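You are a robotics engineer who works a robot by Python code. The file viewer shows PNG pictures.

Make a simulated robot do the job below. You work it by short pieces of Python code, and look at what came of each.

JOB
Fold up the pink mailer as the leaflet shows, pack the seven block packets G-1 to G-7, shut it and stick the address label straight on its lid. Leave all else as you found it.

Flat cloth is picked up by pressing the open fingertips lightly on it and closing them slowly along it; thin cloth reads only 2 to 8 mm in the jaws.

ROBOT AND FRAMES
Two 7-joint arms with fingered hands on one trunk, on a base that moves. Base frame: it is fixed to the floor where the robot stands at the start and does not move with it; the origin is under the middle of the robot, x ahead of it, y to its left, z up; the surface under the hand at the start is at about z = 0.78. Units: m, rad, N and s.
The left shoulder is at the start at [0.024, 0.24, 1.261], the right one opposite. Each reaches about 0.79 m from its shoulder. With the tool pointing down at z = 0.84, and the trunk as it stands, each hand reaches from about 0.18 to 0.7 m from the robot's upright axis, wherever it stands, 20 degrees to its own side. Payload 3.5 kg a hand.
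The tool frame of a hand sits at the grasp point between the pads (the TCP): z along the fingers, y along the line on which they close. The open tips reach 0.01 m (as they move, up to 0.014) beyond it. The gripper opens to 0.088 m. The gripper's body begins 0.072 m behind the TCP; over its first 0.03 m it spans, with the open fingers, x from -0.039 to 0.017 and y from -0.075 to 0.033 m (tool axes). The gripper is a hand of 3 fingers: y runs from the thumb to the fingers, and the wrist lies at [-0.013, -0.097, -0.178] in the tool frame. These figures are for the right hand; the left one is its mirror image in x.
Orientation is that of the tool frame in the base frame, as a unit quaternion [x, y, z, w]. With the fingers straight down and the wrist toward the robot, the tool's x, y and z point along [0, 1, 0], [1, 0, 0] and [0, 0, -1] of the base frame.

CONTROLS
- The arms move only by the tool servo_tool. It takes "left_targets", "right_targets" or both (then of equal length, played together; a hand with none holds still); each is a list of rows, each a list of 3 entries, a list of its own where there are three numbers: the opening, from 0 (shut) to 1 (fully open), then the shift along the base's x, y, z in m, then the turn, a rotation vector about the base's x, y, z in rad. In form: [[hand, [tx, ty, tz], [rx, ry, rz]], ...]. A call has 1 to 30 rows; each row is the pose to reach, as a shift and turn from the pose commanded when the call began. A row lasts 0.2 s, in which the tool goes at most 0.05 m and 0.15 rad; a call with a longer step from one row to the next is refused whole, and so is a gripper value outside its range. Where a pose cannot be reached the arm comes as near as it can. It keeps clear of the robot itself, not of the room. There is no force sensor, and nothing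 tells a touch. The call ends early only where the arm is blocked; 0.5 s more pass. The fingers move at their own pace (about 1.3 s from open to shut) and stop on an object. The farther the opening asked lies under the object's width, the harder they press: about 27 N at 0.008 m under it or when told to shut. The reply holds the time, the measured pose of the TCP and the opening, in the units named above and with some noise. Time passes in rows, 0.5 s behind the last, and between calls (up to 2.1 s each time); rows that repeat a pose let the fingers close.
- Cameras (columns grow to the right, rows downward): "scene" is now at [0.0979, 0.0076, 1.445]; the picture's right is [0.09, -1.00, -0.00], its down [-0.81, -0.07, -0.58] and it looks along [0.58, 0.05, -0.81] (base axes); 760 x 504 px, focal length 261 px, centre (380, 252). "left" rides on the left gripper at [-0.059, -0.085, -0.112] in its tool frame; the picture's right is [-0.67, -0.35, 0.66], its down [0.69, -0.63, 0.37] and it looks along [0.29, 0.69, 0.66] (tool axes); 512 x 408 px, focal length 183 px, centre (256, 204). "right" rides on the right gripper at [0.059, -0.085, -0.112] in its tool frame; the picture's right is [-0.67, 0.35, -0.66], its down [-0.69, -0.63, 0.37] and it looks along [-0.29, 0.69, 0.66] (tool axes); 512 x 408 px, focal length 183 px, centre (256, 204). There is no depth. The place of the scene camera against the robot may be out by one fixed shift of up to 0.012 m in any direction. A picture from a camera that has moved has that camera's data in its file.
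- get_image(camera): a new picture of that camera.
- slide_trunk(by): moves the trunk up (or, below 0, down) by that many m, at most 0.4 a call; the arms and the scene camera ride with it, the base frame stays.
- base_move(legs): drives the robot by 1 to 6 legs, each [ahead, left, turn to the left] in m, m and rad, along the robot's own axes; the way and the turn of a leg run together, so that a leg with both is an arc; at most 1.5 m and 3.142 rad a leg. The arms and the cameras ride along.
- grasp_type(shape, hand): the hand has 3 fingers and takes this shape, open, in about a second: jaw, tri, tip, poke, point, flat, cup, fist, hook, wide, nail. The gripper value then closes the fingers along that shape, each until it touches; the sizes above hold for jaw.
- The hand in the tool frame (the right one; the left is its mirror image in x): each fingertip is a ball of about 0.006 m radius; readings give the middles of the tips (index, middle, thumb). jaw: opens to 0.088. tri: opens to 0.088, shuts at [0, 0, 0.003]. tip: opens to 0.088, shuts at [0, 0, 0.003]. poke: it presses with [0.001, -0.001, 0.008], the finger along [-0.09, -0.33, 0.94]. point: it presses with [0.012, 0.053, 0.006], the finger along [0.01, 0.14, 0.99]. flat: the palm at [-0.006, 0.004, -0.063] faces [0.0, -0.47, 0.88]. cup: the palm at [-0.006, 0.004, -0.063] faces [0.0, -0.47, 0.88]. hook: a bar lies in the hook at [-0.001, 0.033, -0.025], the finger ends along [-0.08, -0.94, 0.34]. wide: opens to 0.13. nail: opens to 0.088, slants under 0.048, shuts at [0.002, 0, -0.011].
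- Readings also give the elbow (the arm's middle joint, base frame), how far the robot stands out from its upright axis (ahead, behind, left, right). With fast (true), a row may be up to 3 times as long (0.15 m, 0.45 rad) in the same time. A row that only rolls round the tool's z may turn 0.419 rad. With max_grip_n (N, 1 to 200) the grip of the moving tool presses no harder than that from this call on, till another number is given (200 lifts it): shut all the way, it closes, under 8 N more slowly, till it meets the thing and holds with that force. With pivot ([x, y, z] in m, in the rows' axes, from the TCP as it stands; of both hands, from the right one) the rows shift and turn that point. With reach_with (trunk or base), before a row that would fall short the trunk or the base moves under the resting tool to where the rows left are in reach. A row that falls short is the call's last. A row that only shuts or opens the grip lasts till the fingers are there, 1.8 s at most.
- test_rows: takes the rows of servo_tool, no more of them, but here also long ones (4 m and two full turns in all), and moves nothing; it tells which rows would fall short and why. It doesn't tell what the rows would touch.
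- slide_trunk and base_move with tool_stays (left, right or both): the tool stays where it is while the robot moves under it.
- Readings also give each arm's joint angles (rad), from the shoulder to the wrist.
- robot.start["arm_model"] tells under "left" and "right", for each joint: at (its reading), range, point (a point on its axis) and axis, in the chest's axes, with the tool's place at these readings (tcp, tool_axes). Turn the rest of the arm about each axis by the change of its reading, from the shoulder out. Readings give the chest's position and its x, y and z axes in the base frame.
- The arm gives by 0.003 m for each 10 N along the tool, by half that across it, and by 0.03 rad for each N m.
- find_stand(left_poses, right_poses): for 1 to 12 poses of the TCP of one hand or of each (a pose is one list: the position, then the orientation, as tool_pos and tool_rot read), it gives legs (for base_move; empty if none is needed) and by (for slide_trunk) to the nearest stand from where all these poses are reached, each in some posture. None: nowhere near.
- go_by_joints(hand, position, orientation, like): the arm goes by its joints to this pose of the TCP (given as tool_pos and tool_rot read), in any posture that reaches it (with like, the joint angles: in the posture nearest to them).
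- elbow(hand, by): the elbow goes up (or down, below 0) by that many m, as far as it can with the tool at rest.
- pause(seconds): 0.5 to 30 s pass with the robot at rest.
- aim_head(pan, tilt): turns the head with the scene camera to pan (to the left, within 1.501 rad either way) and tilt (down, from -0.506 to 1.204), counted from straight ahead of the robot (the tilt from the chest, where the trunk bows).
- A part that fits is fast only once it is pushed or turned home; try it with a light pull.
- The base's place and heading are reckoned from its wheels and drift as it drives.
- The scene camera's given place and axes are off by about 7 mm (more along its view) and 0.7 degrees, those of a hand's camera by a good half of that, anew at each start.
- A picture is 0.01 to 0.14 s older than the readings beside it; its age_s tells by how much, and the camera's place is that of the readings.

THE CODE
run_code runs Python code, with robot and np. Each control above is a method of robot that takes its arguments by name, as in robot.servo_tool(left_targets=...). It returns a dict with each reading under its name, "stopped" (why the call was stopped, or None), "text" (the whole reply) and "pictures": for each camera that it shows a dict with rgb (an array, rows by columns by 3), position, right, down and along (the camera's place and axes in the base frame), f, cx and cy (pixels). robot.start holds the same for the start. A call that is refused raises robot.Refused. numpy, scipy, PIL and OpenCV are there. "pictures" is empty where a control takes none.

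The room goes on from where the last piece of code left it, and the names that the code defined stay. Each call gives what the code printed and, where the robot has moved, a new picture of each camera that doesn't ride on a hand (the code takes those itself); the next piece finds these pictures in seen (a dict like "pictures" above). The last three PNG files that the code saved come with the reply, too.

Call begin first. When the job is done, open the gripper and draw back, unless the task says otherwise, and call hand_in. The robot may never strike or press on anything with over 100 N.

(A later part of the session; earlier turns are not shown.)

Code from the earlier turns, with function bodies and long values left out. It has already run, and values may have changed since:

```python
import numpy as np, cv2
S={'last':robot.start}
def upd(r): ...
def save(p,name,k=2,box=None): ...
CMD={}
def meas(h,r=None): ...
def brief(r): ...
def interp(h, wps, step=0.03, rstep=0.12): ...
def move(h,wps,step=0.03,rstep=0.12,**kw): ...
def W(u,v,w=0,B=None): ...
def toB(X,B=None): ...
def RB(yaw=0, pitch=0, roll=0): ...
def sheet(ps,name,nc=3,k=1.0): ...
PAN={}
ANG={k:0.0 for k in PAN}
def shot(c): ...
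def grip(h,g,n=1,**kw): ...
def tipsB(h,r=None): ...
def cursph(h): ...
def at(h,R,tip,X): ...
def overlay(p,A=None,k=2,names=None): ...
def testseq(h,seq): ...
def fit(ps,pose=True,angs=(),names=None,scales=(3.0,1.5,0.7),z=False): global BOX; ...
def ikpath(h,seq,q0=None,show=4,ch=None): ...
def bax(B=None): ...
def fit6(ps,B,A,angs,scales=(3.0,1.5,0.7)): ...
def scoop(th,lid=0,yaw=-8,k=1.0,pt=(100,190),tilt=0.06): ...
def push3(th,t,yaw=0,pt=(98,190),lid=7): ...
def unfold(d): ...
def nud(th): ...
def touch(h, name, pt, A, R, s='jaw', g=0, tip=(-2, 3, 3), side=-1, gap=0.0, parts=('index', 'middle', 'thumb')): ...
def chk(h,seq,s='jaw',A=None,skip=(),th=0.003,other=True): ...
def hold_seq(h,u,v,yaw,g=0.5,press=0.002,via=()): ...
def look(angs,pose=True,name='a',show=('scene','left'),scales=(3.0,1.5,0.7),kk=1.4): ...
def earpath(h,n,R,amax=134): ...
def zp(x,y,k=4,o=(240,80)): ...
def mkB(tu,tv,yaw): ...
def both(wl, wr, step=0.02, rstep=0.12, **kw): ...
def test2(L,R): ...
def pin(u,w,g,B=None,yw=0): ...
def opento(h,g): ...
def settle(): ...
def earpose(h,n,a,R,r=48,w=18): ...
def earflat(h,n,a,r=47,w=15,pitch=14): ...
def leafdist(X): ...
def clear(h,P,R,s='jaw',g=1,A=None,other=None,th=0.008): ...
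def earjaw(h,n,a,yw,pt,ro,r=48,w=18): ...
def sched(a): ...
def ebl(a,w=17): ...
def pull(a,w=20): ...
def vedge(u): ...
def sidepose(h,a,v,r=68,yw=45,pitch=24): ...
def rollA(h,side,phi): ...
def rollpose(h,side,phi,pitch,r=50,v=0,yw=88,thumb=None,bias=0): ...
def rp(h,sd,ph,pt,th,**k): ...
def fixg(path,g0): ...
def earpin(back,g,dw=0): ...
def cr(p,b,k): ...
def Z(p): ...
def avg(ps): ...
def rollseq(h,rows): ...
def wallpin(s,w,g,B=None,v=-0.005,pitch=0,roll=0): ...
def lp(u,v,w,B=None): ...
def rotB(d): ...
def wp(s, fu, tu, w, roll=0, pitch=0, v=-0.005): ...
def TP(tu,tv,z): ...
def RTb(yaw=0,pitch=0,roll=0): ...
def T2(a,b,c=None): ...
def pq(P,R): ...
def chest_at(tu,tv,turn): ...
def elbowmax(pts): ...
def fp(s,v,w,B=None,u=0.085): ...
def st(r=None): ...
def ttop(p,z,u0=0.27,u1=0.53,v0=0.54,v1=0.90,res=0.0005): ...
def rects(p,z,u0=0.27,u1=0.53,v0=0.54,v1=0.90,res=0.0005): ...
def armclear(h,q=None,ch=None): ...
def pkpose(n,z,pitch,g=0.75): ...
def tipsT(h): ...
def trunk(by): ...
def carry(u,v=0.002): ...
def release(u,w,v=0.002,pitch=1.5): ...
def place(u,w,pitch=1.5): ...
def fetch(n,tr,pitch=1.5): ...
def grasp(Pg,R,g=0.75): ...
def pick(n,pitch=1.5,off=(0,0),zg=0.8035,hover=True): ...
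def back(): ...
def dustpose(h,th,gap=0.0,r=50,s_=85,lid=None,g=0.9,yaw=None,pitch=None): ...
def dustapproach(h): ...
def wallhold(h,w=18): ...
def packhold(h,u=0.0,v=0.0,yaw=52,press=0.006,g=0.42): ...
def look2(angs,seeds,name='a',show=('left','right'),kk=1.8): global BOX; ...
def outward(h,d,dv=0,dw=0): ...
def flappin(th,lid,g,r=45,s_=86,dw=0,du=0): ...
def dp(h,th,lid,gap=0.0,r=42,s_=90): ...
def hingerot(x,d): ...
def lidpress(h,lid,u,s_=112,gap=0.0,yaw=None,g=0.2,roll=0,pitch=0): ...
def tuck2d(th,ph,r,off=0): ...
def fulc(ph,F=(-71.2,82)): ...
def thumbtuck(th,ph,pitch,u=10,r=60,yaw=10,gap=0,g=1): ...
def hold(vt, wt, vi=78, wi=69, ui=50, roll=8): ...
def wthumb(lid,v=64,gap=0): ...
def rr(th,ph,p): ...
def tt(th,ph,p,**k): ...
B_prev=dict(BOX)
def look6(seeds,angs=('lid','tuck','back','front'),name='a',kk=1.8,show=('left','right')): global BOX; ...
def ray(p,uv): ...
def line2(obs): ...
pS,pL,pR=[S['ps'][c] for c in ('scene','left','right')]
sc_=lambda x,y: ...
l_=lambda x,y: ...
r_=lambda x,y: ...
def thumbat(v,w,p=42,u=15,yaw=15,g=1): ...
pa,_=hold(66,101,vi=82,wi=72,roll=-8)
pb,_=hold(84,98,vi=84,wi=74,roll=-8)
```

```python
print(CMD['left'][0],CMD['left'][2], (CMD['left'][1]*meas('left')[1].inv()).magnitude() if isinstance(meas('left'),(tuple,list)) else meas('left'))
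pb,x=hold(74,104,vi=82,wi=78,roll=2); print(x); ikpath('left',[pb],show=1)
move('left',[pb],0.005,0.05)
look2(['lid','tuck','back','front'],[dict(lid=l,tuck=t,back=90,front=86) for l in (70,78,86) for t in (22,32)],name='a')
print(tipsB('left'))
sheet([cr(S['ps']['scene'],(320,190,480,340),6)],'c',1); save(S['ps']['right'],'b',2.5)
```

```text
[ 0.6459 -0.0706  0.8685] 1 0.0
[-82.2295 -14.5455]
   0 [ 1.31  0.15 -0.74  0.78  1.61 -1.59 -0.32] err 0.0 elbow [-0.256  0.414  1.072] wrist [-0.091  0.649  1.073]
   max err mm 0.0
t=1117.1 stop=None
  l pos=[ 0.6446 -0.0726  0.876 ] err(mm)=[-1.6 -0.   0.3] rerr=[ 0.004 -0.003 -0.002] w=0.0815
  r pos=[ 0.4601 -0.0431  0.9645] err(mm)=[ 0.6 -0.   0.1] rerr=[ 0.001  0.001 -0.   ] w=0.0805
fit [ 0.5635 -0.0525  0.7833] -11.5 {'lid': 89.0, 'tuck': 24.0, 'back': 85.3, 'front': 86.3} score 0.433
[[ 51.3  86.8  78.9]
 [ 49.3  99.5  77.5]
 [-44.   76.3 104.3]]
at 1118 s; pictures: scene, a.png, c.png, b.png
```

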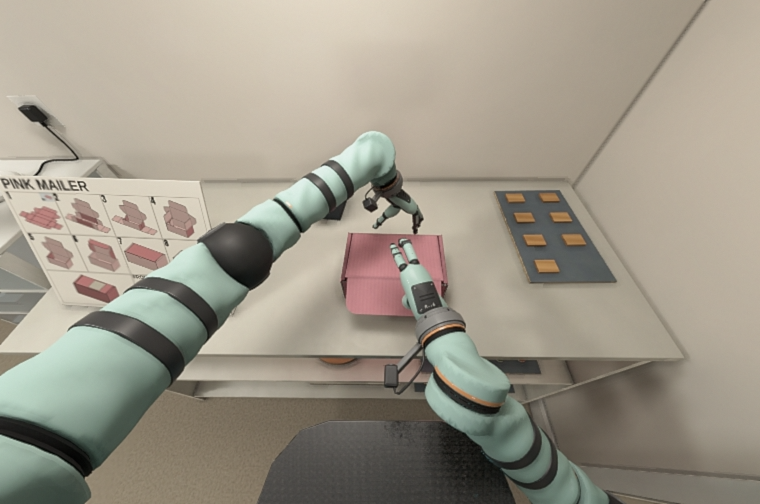

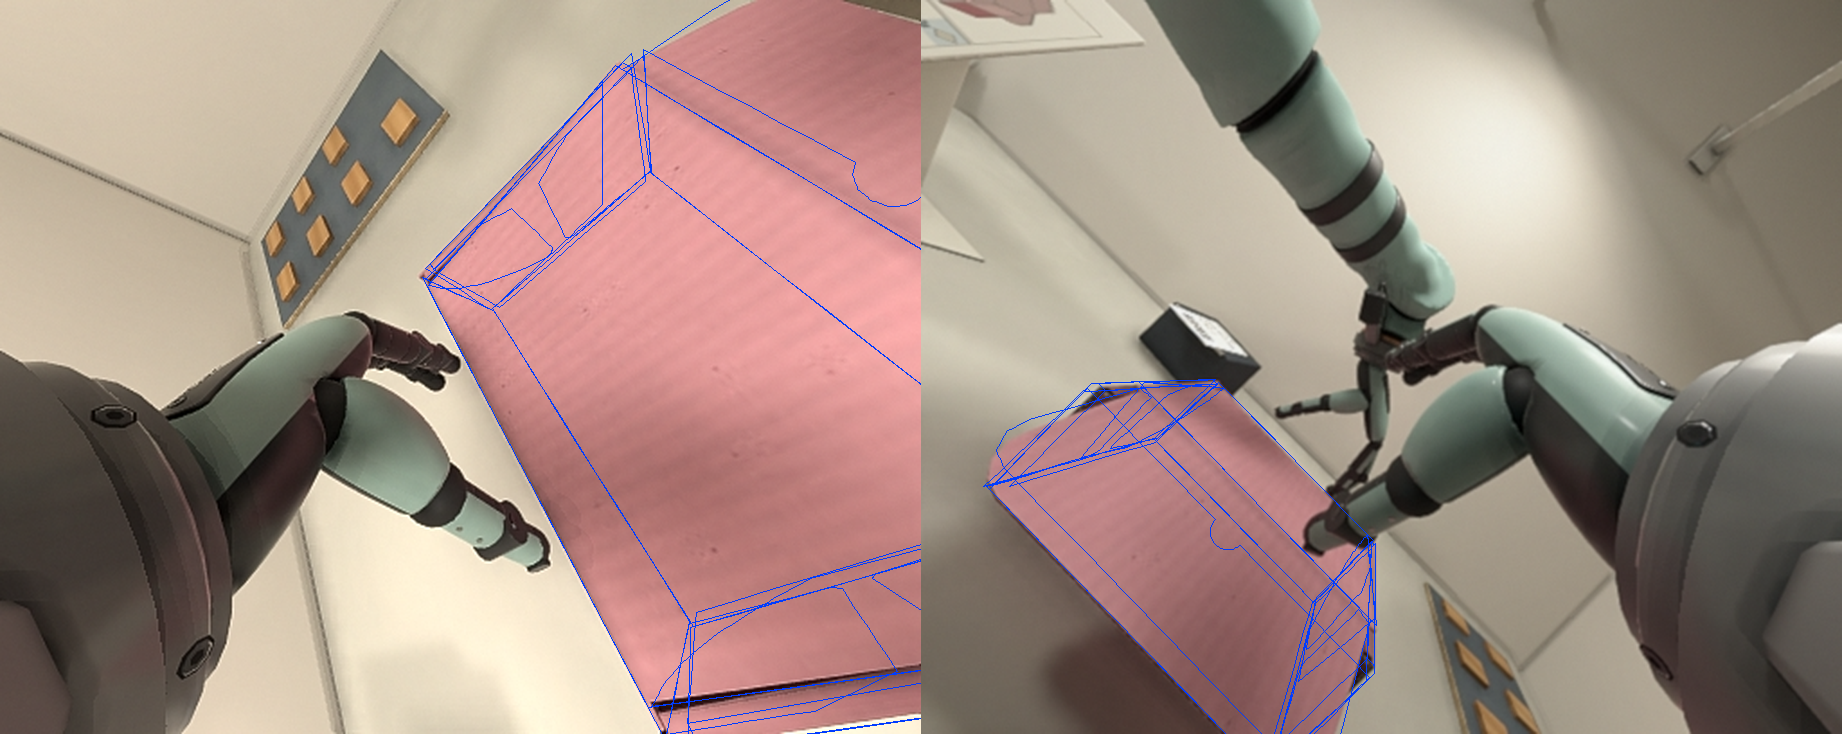

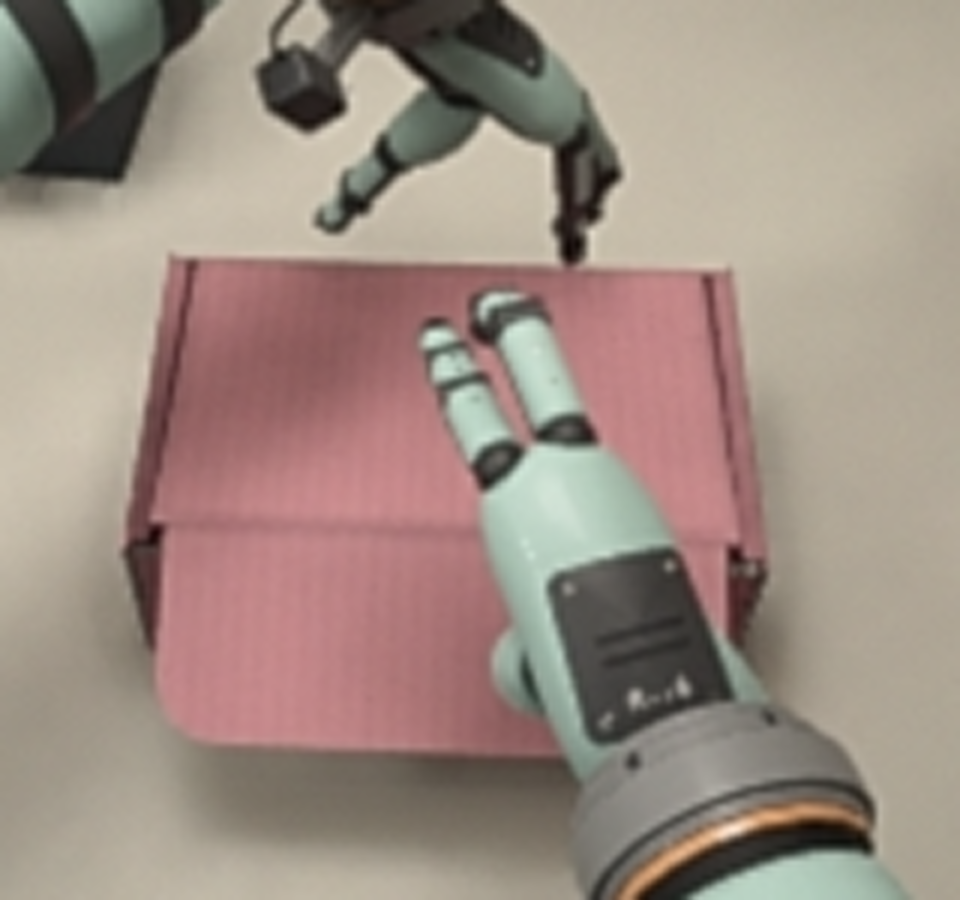

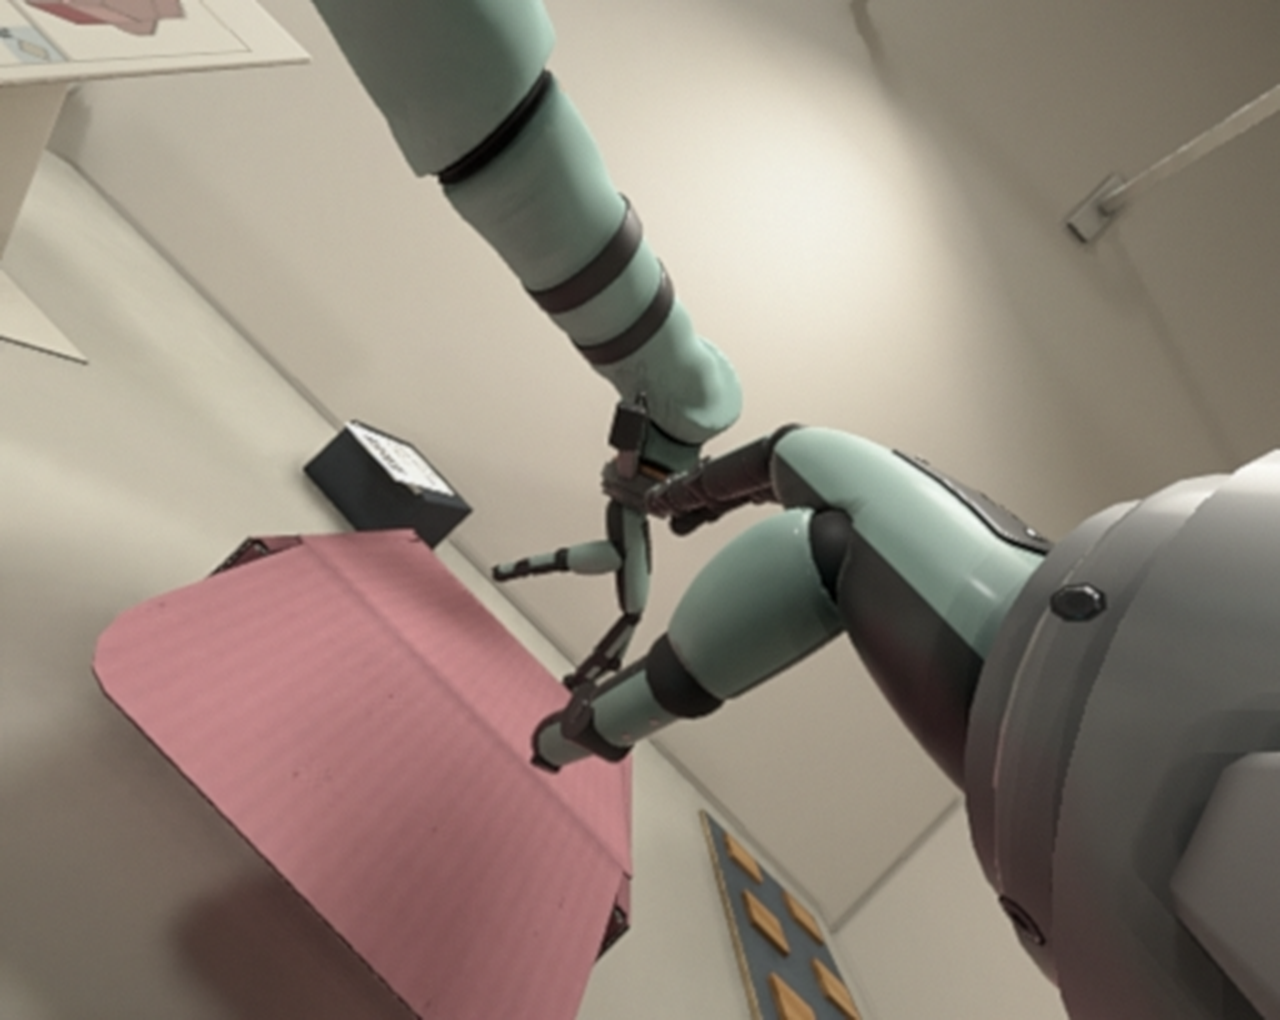

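```python
BOX=dict(c=B_prev['c'].copy(),yaw=-11.4)
pS,pL,pR=[S['ps'][c] for c in ('scene','left','right')]
l18=lambda x,y:(pL,(x/1.8,y/1.8))
cre=line2([sc_(320,527),l18(800,160),r_(420,665)]); tip=line2([sc_(350,748),r_(250,845)]); hin=line2([sc_(420,262),l18(540,495),r_(490,618)])
print('crease',cre,'tip',tip,'hinge',hin)
ang=lambda d: np.degrees(np.arctan2(-d[0],d[1]))
print(ang(cre[0]-hin[0]),ang(tip[0]-cre[0]),np.linalg.norm(cre[0]-hin[0]),np.linalg.norm(tip[0]-cre[0]))
```

```text
crease (array([-65.2,  94.3]), array([-1.6,  0.8,  1.4])) tip (array([-129.9,   58.2]), array([0., 0.])) hinge (array([73.9, 77.4]), array([-1.9,  1.3,  0.8]))
83.07278187399085 119.15976141587294 140.12287464935912 74.08981036552868
at 1118 s; pictures: none, as the robot has not moved
```

```python
PAN['tuck']=(*PAN['tuck'][:3],[(-98.5,286.5),(98.5,286.5),(98.5,337),(96.5,347),(91,355),(83,359.5),(74,361),(-74,361),(-83,359.5),(-91,355),(-96.5,347),(-98.5,337)])
ANG.update(lid=84,tuck=35,back=90,front=86.5); BOX=dict(c=B_prev['c'].copy(),yaw=-11.4)
fit(list(S['ps'].values()),pose=True,angs=['lid','tuck'],scales=(1.5,0.7))
sheet([np.array(overlay(S['ps'][c],k=1.8)) for c in ('left','right')],'a',2)
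print(tipsB('left'),tipsB('right'))
def under(th,ph,p,deep=9,gap=0,u=0,yaw=15):
    # tuck's tip edge lies on the thumb's pad, 'deep' mm behind the ball's middle
    E=tuck2d(th,ph,74.5,-1.5)[0]; R=RB(yaw,p)
    return at('right',R,(0,-50+0.25*deep+7+gap,1-deep),W(u/1000,E[0]/1000,E[1]/1000)),R,1
pathU=[(84,35,60),(80,30,60),(72,28,60),(64,28,60),(56,28,60),(48,28,60),(43,28,60)]
for x in pathU: P,R,g=under(*x); print(x,clear('right',P,R,'jaw',1,dict(ANG,lid=x[0],tuck=x[1]),cursph('left'),0.015))
pre=[thumbat(-160,110,52,u=5),thumbat(-155,50,60,u=0),under(84,35,60,gap=8)]
sr=interp('right',pre+[under(*x) for x in pathU],0.02,0.1); testseq('right',sr); ikpath('right',sr,show=7); print(chk('right',interp('right',pre,0.01,0.1),th=0.01))
```

```text
fit [ 0.5695 -0.0544  0.7833] -11.58 {'lid': 84.7, 'tuck': 37.7} score 0.446
[[ 50.5  80.6  78.9]
 [ 48.5  93.3  77.5]
 [-44.8  70.  104.3]] [[  -4.5  -76.   213.1]
 [   9.7  -70.5  214.9]
 [  21.  -143.8  145.6]]
(84, 35, 60) {'tuck:thumb': 0, 'tuck:thumb_tip': 1}
(80, 30, 60) {'tuck:thumb': 1, 'tuck:thumb_tip': 1}
(72, 28, 60) {'tuck:thumb': 1, 'tuck:thumb_tip': 1}
(64, 28, 60) {'tuck:thumb': 1, 'tuck:thumb_tip': 1}
(56, 28, 60) {'tuck:thumb': 2, 'tuck:thumb_tip': 2}
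(48, 28, 60) {'tuck:thumb': 2, 'tuck:thumb_tip': 2}
(43, 28, 60) {'tuck:thumb': 2, 'tuck:thumb_tip': 2}
test right : every row is in reach
   0 [ 0.03  0.23 -0.87  2.38 -0.55 -1.1   1.05] err 0.1 elbow [0.225 0.114 0.863] wrist [0.016 0.262 0.994]
   3 [-0.07  0.27 -0.93  2.15 -1.17 -0.85  1.5 ] err 0.0 elbow [0.236 0.081 0.868] wrist [0.005 0.245 0.91 ]
   6 [-0.01  0.26 -0.9   1.98 -1.35 -0.81  1.74] err 0.0 elbow [0.236 0.1   0.866] wrist [0.005 0.27  0.871]
   9 [-0.01  0.25 -0.89  2.07 -1.24 -0.8   1.59] err 0.0 elbow [0.232 0.099 0.865] wrist [0.004 0.27  0.898]
   12 [ 0.01  0.22 -0.87  2.19 -1.03 -0.83  1.34] err 0.0 elbow [0.223 0.107 0.863] wrist [0.004 0.274 0.943]
   15 [ 0.09  0.19 -0.84  2.28 -0.81 -0.91  1.15] err 0.0 elbow [0.213 0.131 0.862] wrist [0.004 0.287 0.983]
   18 [ 0.2   0.14 -0.77  2.31 -0.59 -1.01  1.01] err 0.0 elbow [0.198 0.169 0.863] wrist [0.005 0.31  1.023]
   max err mm 0.1
{'tuck:thumb_tip': (5, 12), 'tuck:thumb': (6, 12)}
at 1120 s; pictures: scene, a.png
```

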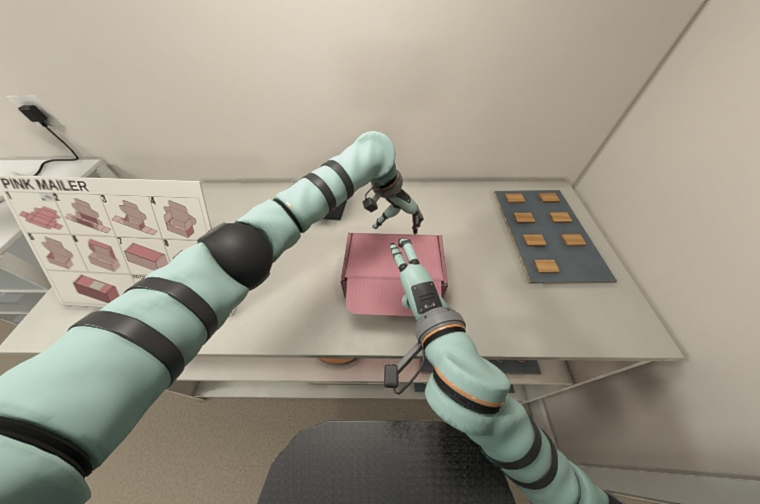

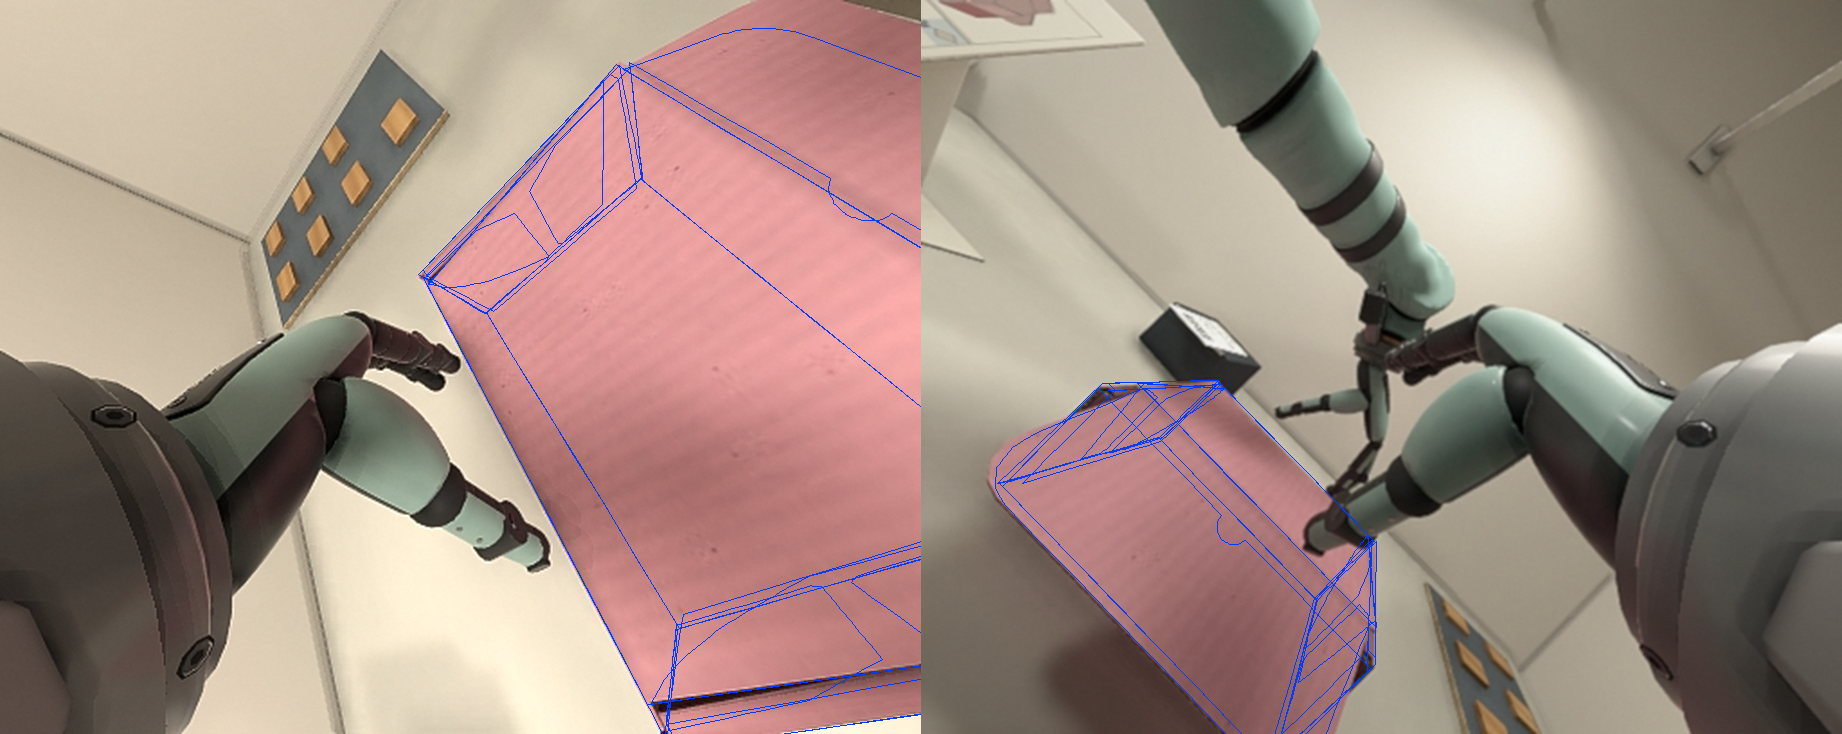

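```python
ANG.update(lid=84.5,tuck=32)
print(tuck2d(84.5,32,74.5)[0])
pre=[thumbat(-162,110,52,u=5),thumbat(-160,48,60,u=0),under(84.5,32,60,gap=10,deep=12)]
move('right',pre,0.02,0.1,quiet=True)
p=shot('right'); save(p,'b',2)
move('right',[under(*x,deep=12) for x in [(84.5,32,60),(82,28,60),(78,26,60),(74,25,60),(70,25,60)]],0.006,0.1)
ANG.update(lid=70,tuck=25)
r6=look6([dict(lid=l,tuck=t,tilt=tl) for l,t in ((70,25),(76,22)) for tl in (0,-4)],angs=('lid','tuck'))
```

```text
[-131.152    61.6783]
t=1127.9 stop=None
  l pos=[ 0.6447 -0.0727  0.8761] err(mm)=[-1.5 -0.1  0.4] rerr=[ 0.004 -0.003 -0.002] w=0.0815
  r pos=[ 0.4721 -0.026   0.9338] err(mm)=[1.5 0.4 1.2] rerr=[-0.     0.003 -0.006] w=0.0805
0.447 {'lid': 69.6, 'tuck': 25.7} [-0.1 -0.1 -0.4] -11.7 [-1.1 -0.4]
0.408 {'lid': 72.8, 'tuck': 22.0} [ 2.6 -2.4  1.5] -12.0 [-3.1 -0.9]
0.394 {'lid': 70.5, 'tuck': 24.9} [ 1.4 -3.6  1.2] -12.1 [-4.6 -0.9]
at 1129 s; pictures: scene, b.png, a.png
```

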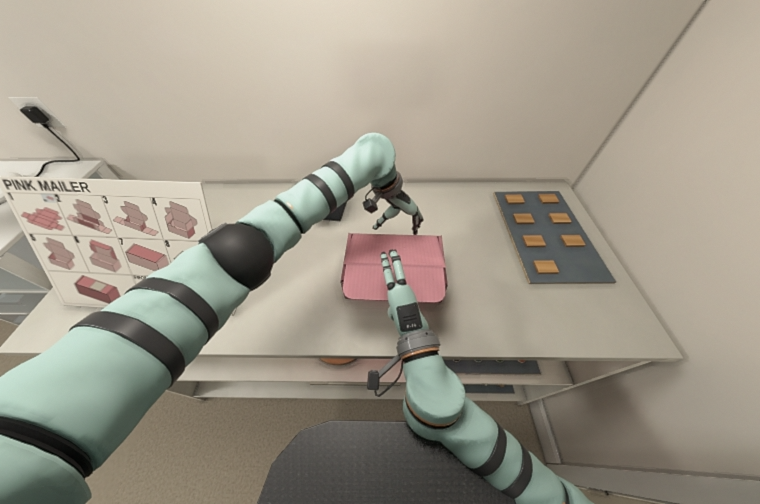

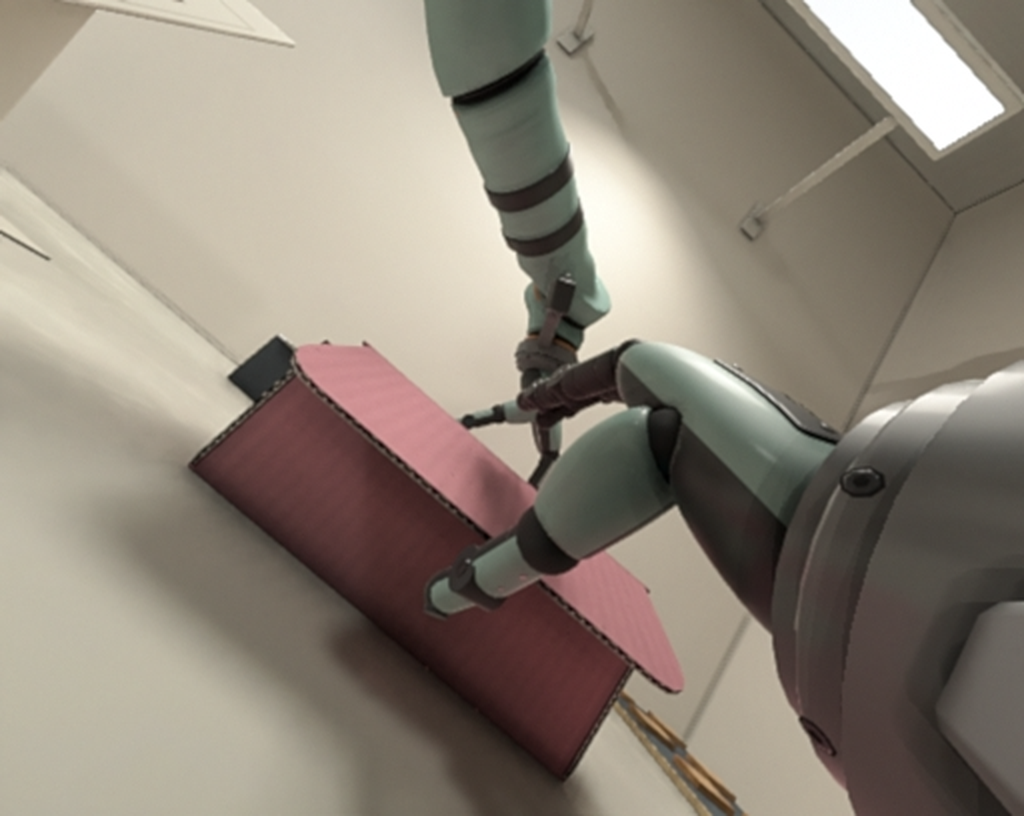

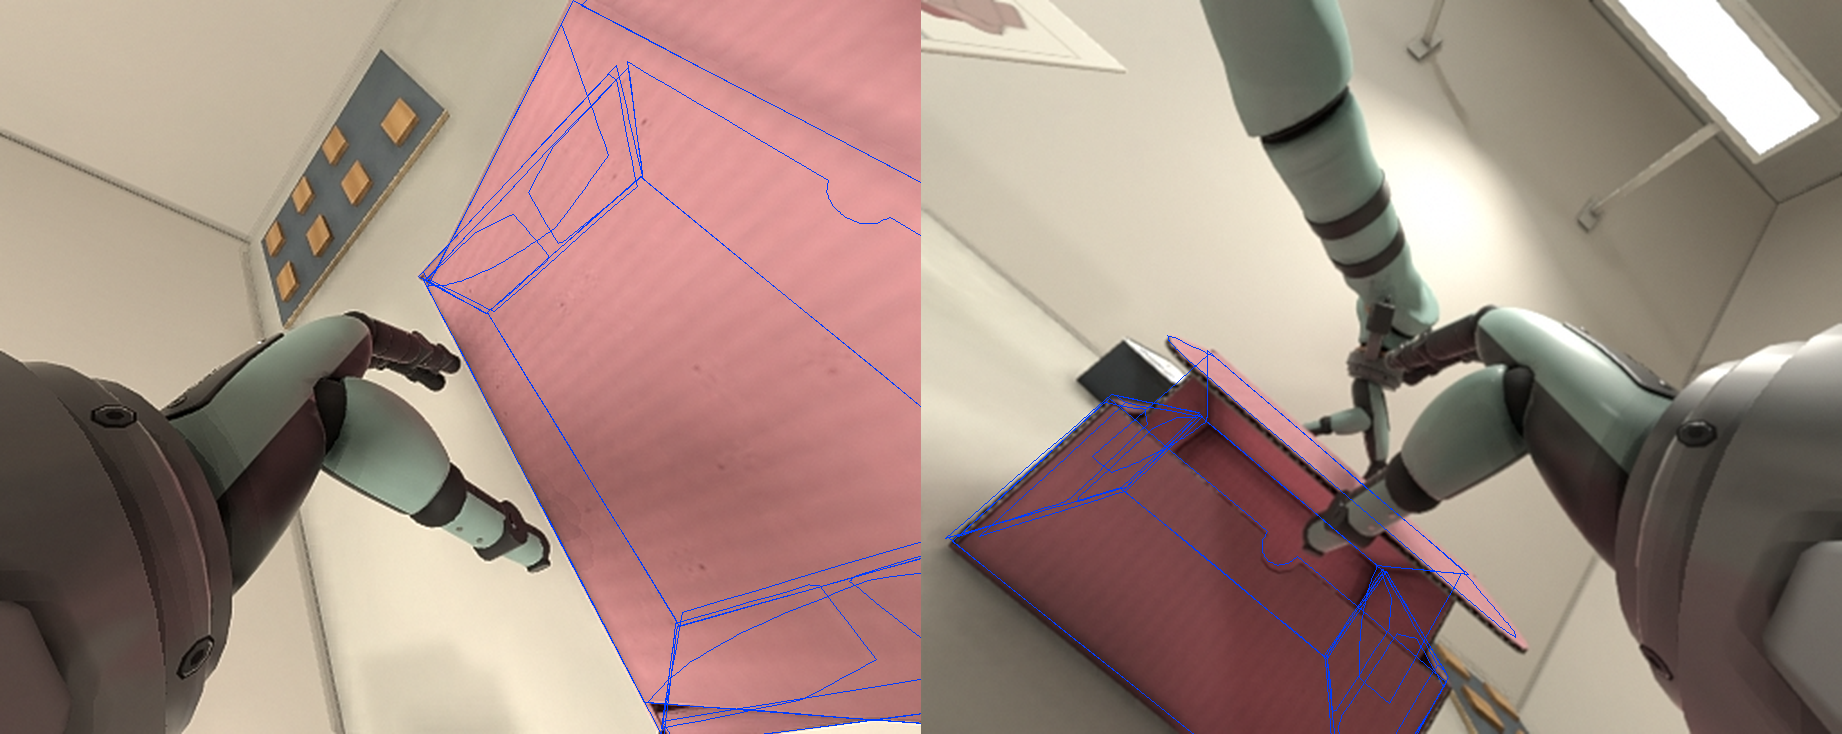

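```python
move('right',[under(*x,deep=12) for x in [(66,24,60),(62,24,60),(58,23,60),(54,23,60),(50,22,60),(46,22,60)]],0.008,0.1)
ANG.update(lid=46,tuck=22)
r6=look6([dict(lid=l,tuck=t,tilt=tl) for l,t,tl in ((46,22,0),(48,20,-1),(52,20,-4),(58,20,-8))],angs=('lid','tuck'))
```

```text
t=1133.6 stop=None
  l pos=[ 0.6448 -0.0727  0.8761] err(mm)=[-1.4 -0.1  0.4] rerr=[ 0.004 -0.003 -0.002] w=0.0815
  r pos=[ 0.5059 -0.0346  1.0133] err(mm)=[ 1.9 -1.4 -1.3] rerr=[ 0.001  0.003 -0.002] w=0.0769
0.465 {'lid': 48.5, 'tuck': 23.8} [-0.5  2.9  0.4] -12.1 [-3.1 -0.2]
0.464 {'lid': 48.4, 'tuck': 23.8} [-0.4  3.   0.2] -12.1 [-3.  -0.2]
0.443 {'lid': 50.9, 'tuck': 20.7} [-0.2  0.3  3.8] -12.4 [-4.7 -0.3]
at 1134 s; pictures: scene, a.png
```

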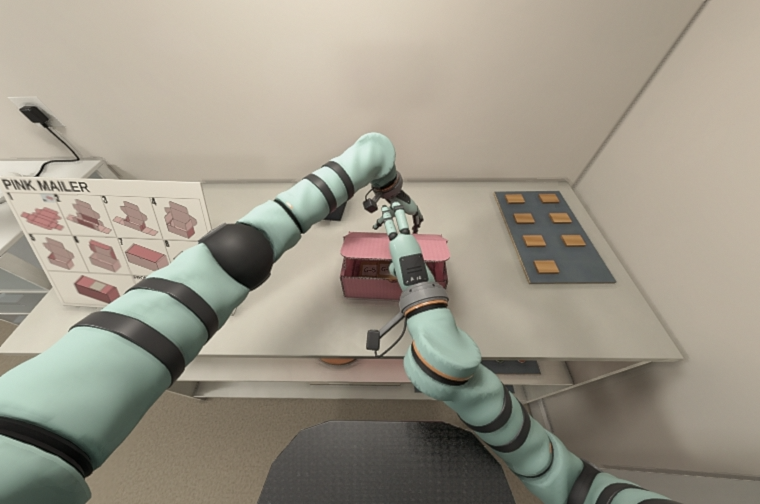

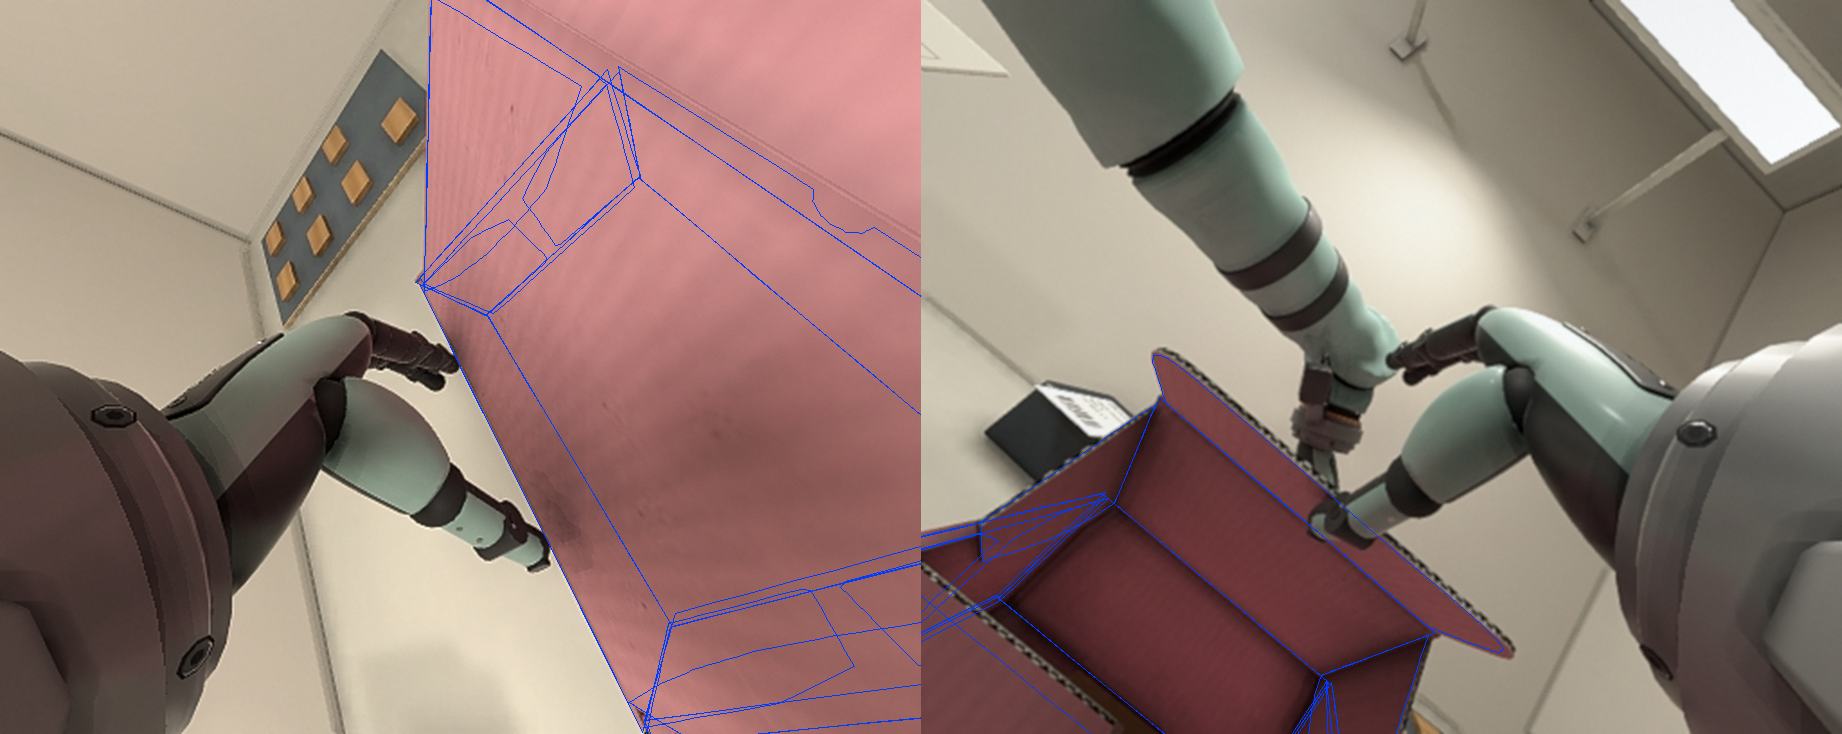

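```python
BOX=dict(c=W(0,0.005,0),yaw=-12.0)
print(tipsB('left'))
pa,x=hold(82,98,vi=79,wi=76,roll=3); pb,x2=hold(80.5,72,vi=78.5,wi=72,roll=1); print(x,x2)
sl=interp('left',[pa,pb],0.01,0.05); ikpath('left',sl,show=3); print(chk('left',sl,A=dict(ANG,lid=46),th=0.005)); ok=testseq('left',sl)
```

```text
[[ 50.   76.2  79. ]
 [ 47.9  88.9  77.6]
 [-45.2  64.9 104.4]]
[-88.8486 -12.1092] [-88.2755   0.6291]
   0 [ 1.33  0.16 -0.76  0.75  1.64 -1.57 -0.38] err 0.0 elbow [-0.256  0.416  1.075] wrist [-0.093  0.652  1.071]
   4 [ 1.33  0.14 -0.7   0.65  1.69 -1.54 -0.6 ] err 0.0 elbow [-0.251  0.415  1.075] wrist [-0.107  0.663  1.061]
   8 [ 1.25  0.16 -0.62  0.66  1.77 -1.48 -0.73] err 0.0 elbow [-0.267  0.409  1.056] wrist [-0.141  0.667  1.034]
   max err mm 0.0
{'back:index_tip': (0, 0), 'lid:index_tip': (0, 0), 'back:index': (3, 7), 'lid:index': (3, 7), 'back:thumb_tip': (3, 7), 'lid:thumb_tip': (3, 8), 'back:thumb': (4, 8), 'lid:thumb': (4, 8)}
test left : every row is in reach
at 1137 s; pictures: scene
```

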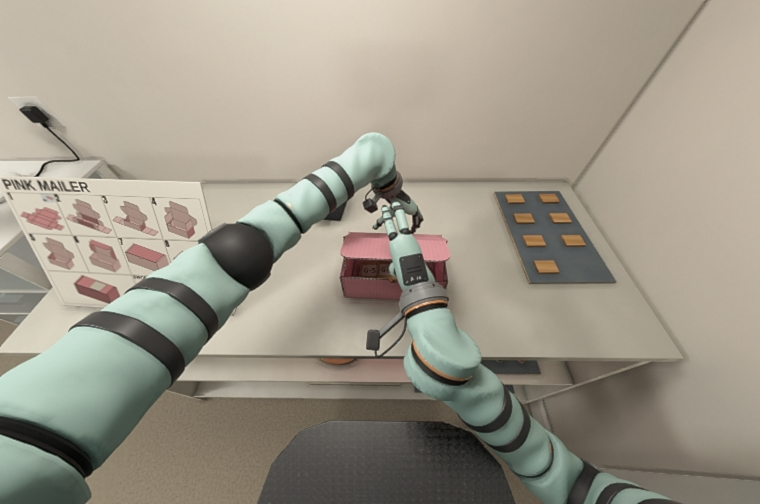

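```python
pa,x=hold(81,98,vi=77.5,wi=76,roll=3); pb,x2=hold(79.5,74,vi=77.5,wi=73,roll=2)
move('left',[pa,pb],0.01,0.05,quiet=True); print(tipsB('left'))
upd(robot.pause(seconds=15))
move('right',[under(*x,deep=12) for x in [(49,27,60),(52,30,60)]]+[under(55,32,60,deep=10,gap=8),under(55,32,60,deep=-22,gap=8)],0.006,0.1)
look2(['lid','tuck'],[dict(lid=l,tuck=t) for l in (47,52,57) for t in (25,31)],name='a'); print(tipsB('left'),tipsB('right'))
```

```text
[[ 50.1  78.3  76.1]
 [ 51.1  92.   75.2]
 [-47.9  80.   77.2]]
t=1159.5 stop=None
  l pos=[ 0.6536 -0.0739  0.8612] err(mm)=[ 0.2 -0.8  2.8] rerr=[0.007 0.    0.003] w=0.0825
  r pos=[ 0.4623 -0.0315  0.9917] err(mm)=[ 0.3 -0.   0.1] rerr=[0.001 0.003 0.005] w=0.0808
fit [ 0.5682 -0.0535  0.7833] -12.07 {'lid': 50.8, 'tuck': 24.4} score 0.438
[[ 50.7  84.6  75.9]
 [ 51.7  98.3  75. ]
 [-47.3  86.2  77.2]] [[ -11.4  -83.4  248.6]
 [   3.1  -78.8  250.6]
 [   6.5 -131.9  164.5]]
at 1160 s; pictures: scene, a.png
```

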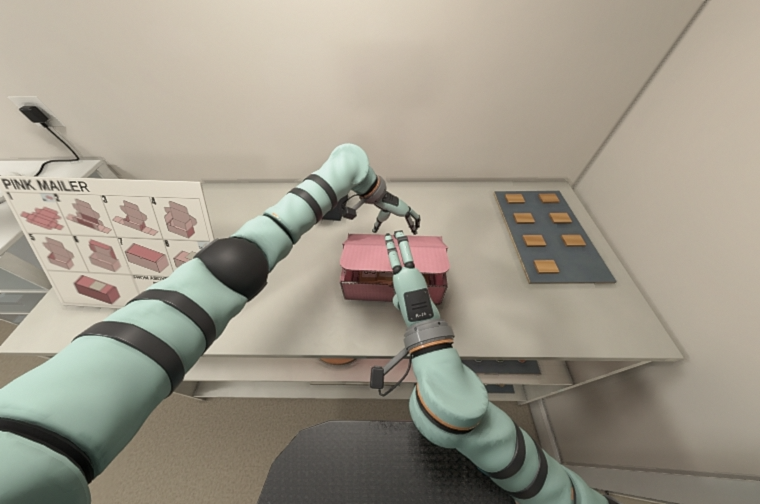

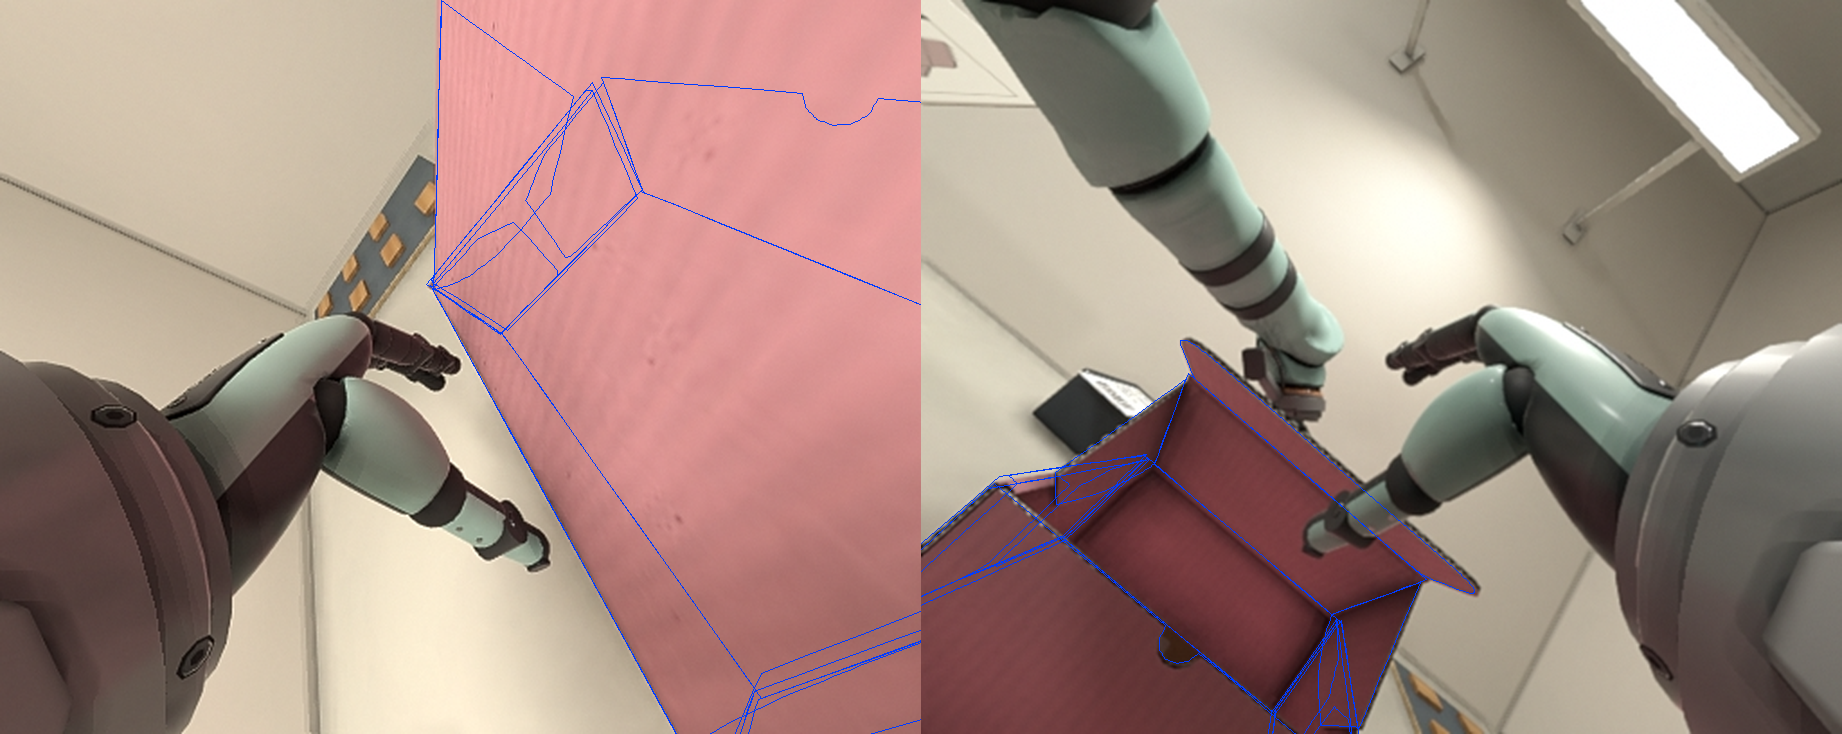

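```python
def pinch(th,ph,p,r=63,g=0,u=2,yaw=0,back=0):
    E=tuck2d(th,ph,r+back)[0]; R=RB(yaw,p)
    return at('right',R,(0,0,3),W(u/1000,E[0]/1000,E[1]/1000)),R,g
pathP=[(50.8,24.4,72),(50,32,77),(49,42,82),(48,52,86),(47.5,62,89),(47,72,91)]
sr=interp('right',[pinch(50.8,24.4,70,g=0.6,back=25),pinch(50.8,24.4,72,g=0.5)]+[pinch(*x) for x in pathP],0.02,0.1)
testseq('right',sr); q=ikpath('right',sr,show=6); print(armclear('right',q))
for x in pathP: P,R,g=pinch(*x); print(x,clear('right',P,R,'jaw',0.03,dict(ANG,lid=x[0],tuck=x[1]),cursph('left'),0.02))
```

```text
test right : every row is in reach
   0 [ 0.04  0.19 -0.92  2.3  -0.99 -0.99  1.26] err 0.0 elbow [0.213 0.114 0.863] wrist [-0.004  0.259  0.983]
   2 [-0.01  0.13 -0.97  2.18 -1.31 -1.05  1.49] err 0.0 elbow [0.195 0.097 0.863] wrist [-0.03   0.249  0.957]
   4 [ 0.01  0.1  -0.96  2.08 -1.44 -1.11  1.64] err 0.0 elbow [0.187 0.103 0.862] wrist [-0.043  0.258  0.937]
   6 [ 0.04  0.1  -0.94  2.04 -1.45 -1.1   1.68] err 0.0 elbow [0.187 0.112 0.862] wrist [-0.043  0.271  0.93 ]
   8 [ 0.09  0.15 -0.96  1.88 -1.67 -1.22  2.01] err 0.0 elbow [0.201 0.129 0.862] wrist [-0.042  0.281  0.882]
   11 [ 0.17  0.15 -0.95  1.64 -1.8  -1.4   2.34] err 0.0 elbow [0.198 0.151 0.864] wrist [-0.041  0.305  0.827]
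   max err mm 0.0
{'leaf': np.float64(0.357), 'table': np.float64(0.024), 'wall': np.float64(0.299)}
(50.8, 24.4, 72) {'tuck:index': 8, 'tuck:index_tip': 0, 'tuck:middle': 14, 'tuck:middle_tip': 0, 'tuck:thumb': 9, 'tuck:thumb_tip': 2}
(50, 32, 77) {'tuck:index': 8, 'tuck:index_tip': 0, 'tuck:middle': 15, 'tuck:middle_tip': 0, 'tuck:thumb': 8, 'tuck:thumb_tip': 2}
(49, 42, 82) {'tuck:index': 9, 'tuck:index_tip': 0, 'tuck:middle': 15, 'tuck:middle_tip': 0, 'tuck:thumb': 7, 'tuck:thumb_tip': 2}
(48, 52, 86) {'tuck:index': 10, 'tuck:index_tip': 0, 'tuck:middle': 16, 'tuck:middle_tip': 0, 'tuck:thumb': 7, 'tuck:thumb_tip': 1}
(47.5, 62, 89) {'tuck:index': 11, 'tuck:index_tip': 0, 'tuck:middle': 16, 'tuck:middle_tip': 0, 'tuck:thumb': 5, 'tuck:thumb_tip': 1}
(47, 72, 91) {'tuck:index': 12, 'tuck:index_tip': -1, 'tuck:middle': 16, 'tuck:middle_tip': -1, 'tuck:thumb': 4, 'tuck:thumb_tip': 0}
at 1162 s; pictures: scene
```

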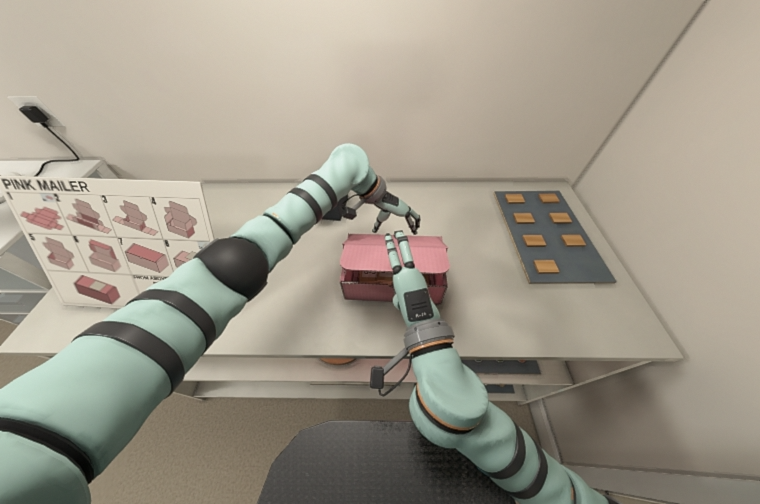

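```python
pb,x2=hold(79,72,vi=77.8,wi=72,roll=2)
move('left',[pb],0.004,0.05,quiet=True); print(tipsB('left'))
move('right',[pinch(50.8,24.4,70,g=0.7,back=22),pinch(50.8,24.4,73,g=0.45,r=61)],0.012,0.1,quiet=True)
print(tipsB('right'),tuck2d(50.8,24.4,61)[0])
r=grip('right',0,3,max_grip_n=12); print(brief(r),r['right_fingertips'])
look(['lid','tuck'],show=('scene','right'),kk=1.8)
```

```text
[[ 48.1  76.7  71.2]
 [ 49.1  90.3  70.4]
 [-49.9  77.3  70.8]]
[[  -2.6  -84.9  209. ]
 [  12.3  -85.1  207.9]
 [   2.7 -101.5  157. ]] [-93.7387 182.7797]
t=1169.2 stop=None
  l pos=[ 0.6462 -0.07    0.8561] err(mm)=[-0.9  1.2 -0.8] rerr=[0.001 0.002 0.006] w=0.0825
  r pos=[ 0.4738 -0.036   0.9677] err(mm)=[ 0.5 -0.7  0.7] rerr=[ 0.002 -0.    -0.007] w=0.0001 [[0.006, 0.0026, 0.0026], [-0.0096, 0.0035, 0.0031], [-0.0003, -0.0078, 0.0013]]
fit [ 0.5672 -0.0544  0.7833] -12.14 {'lid': 50.7, 'tuck': 24.7} score 0.454
at 1169 s; pictures: scene, a.png
```

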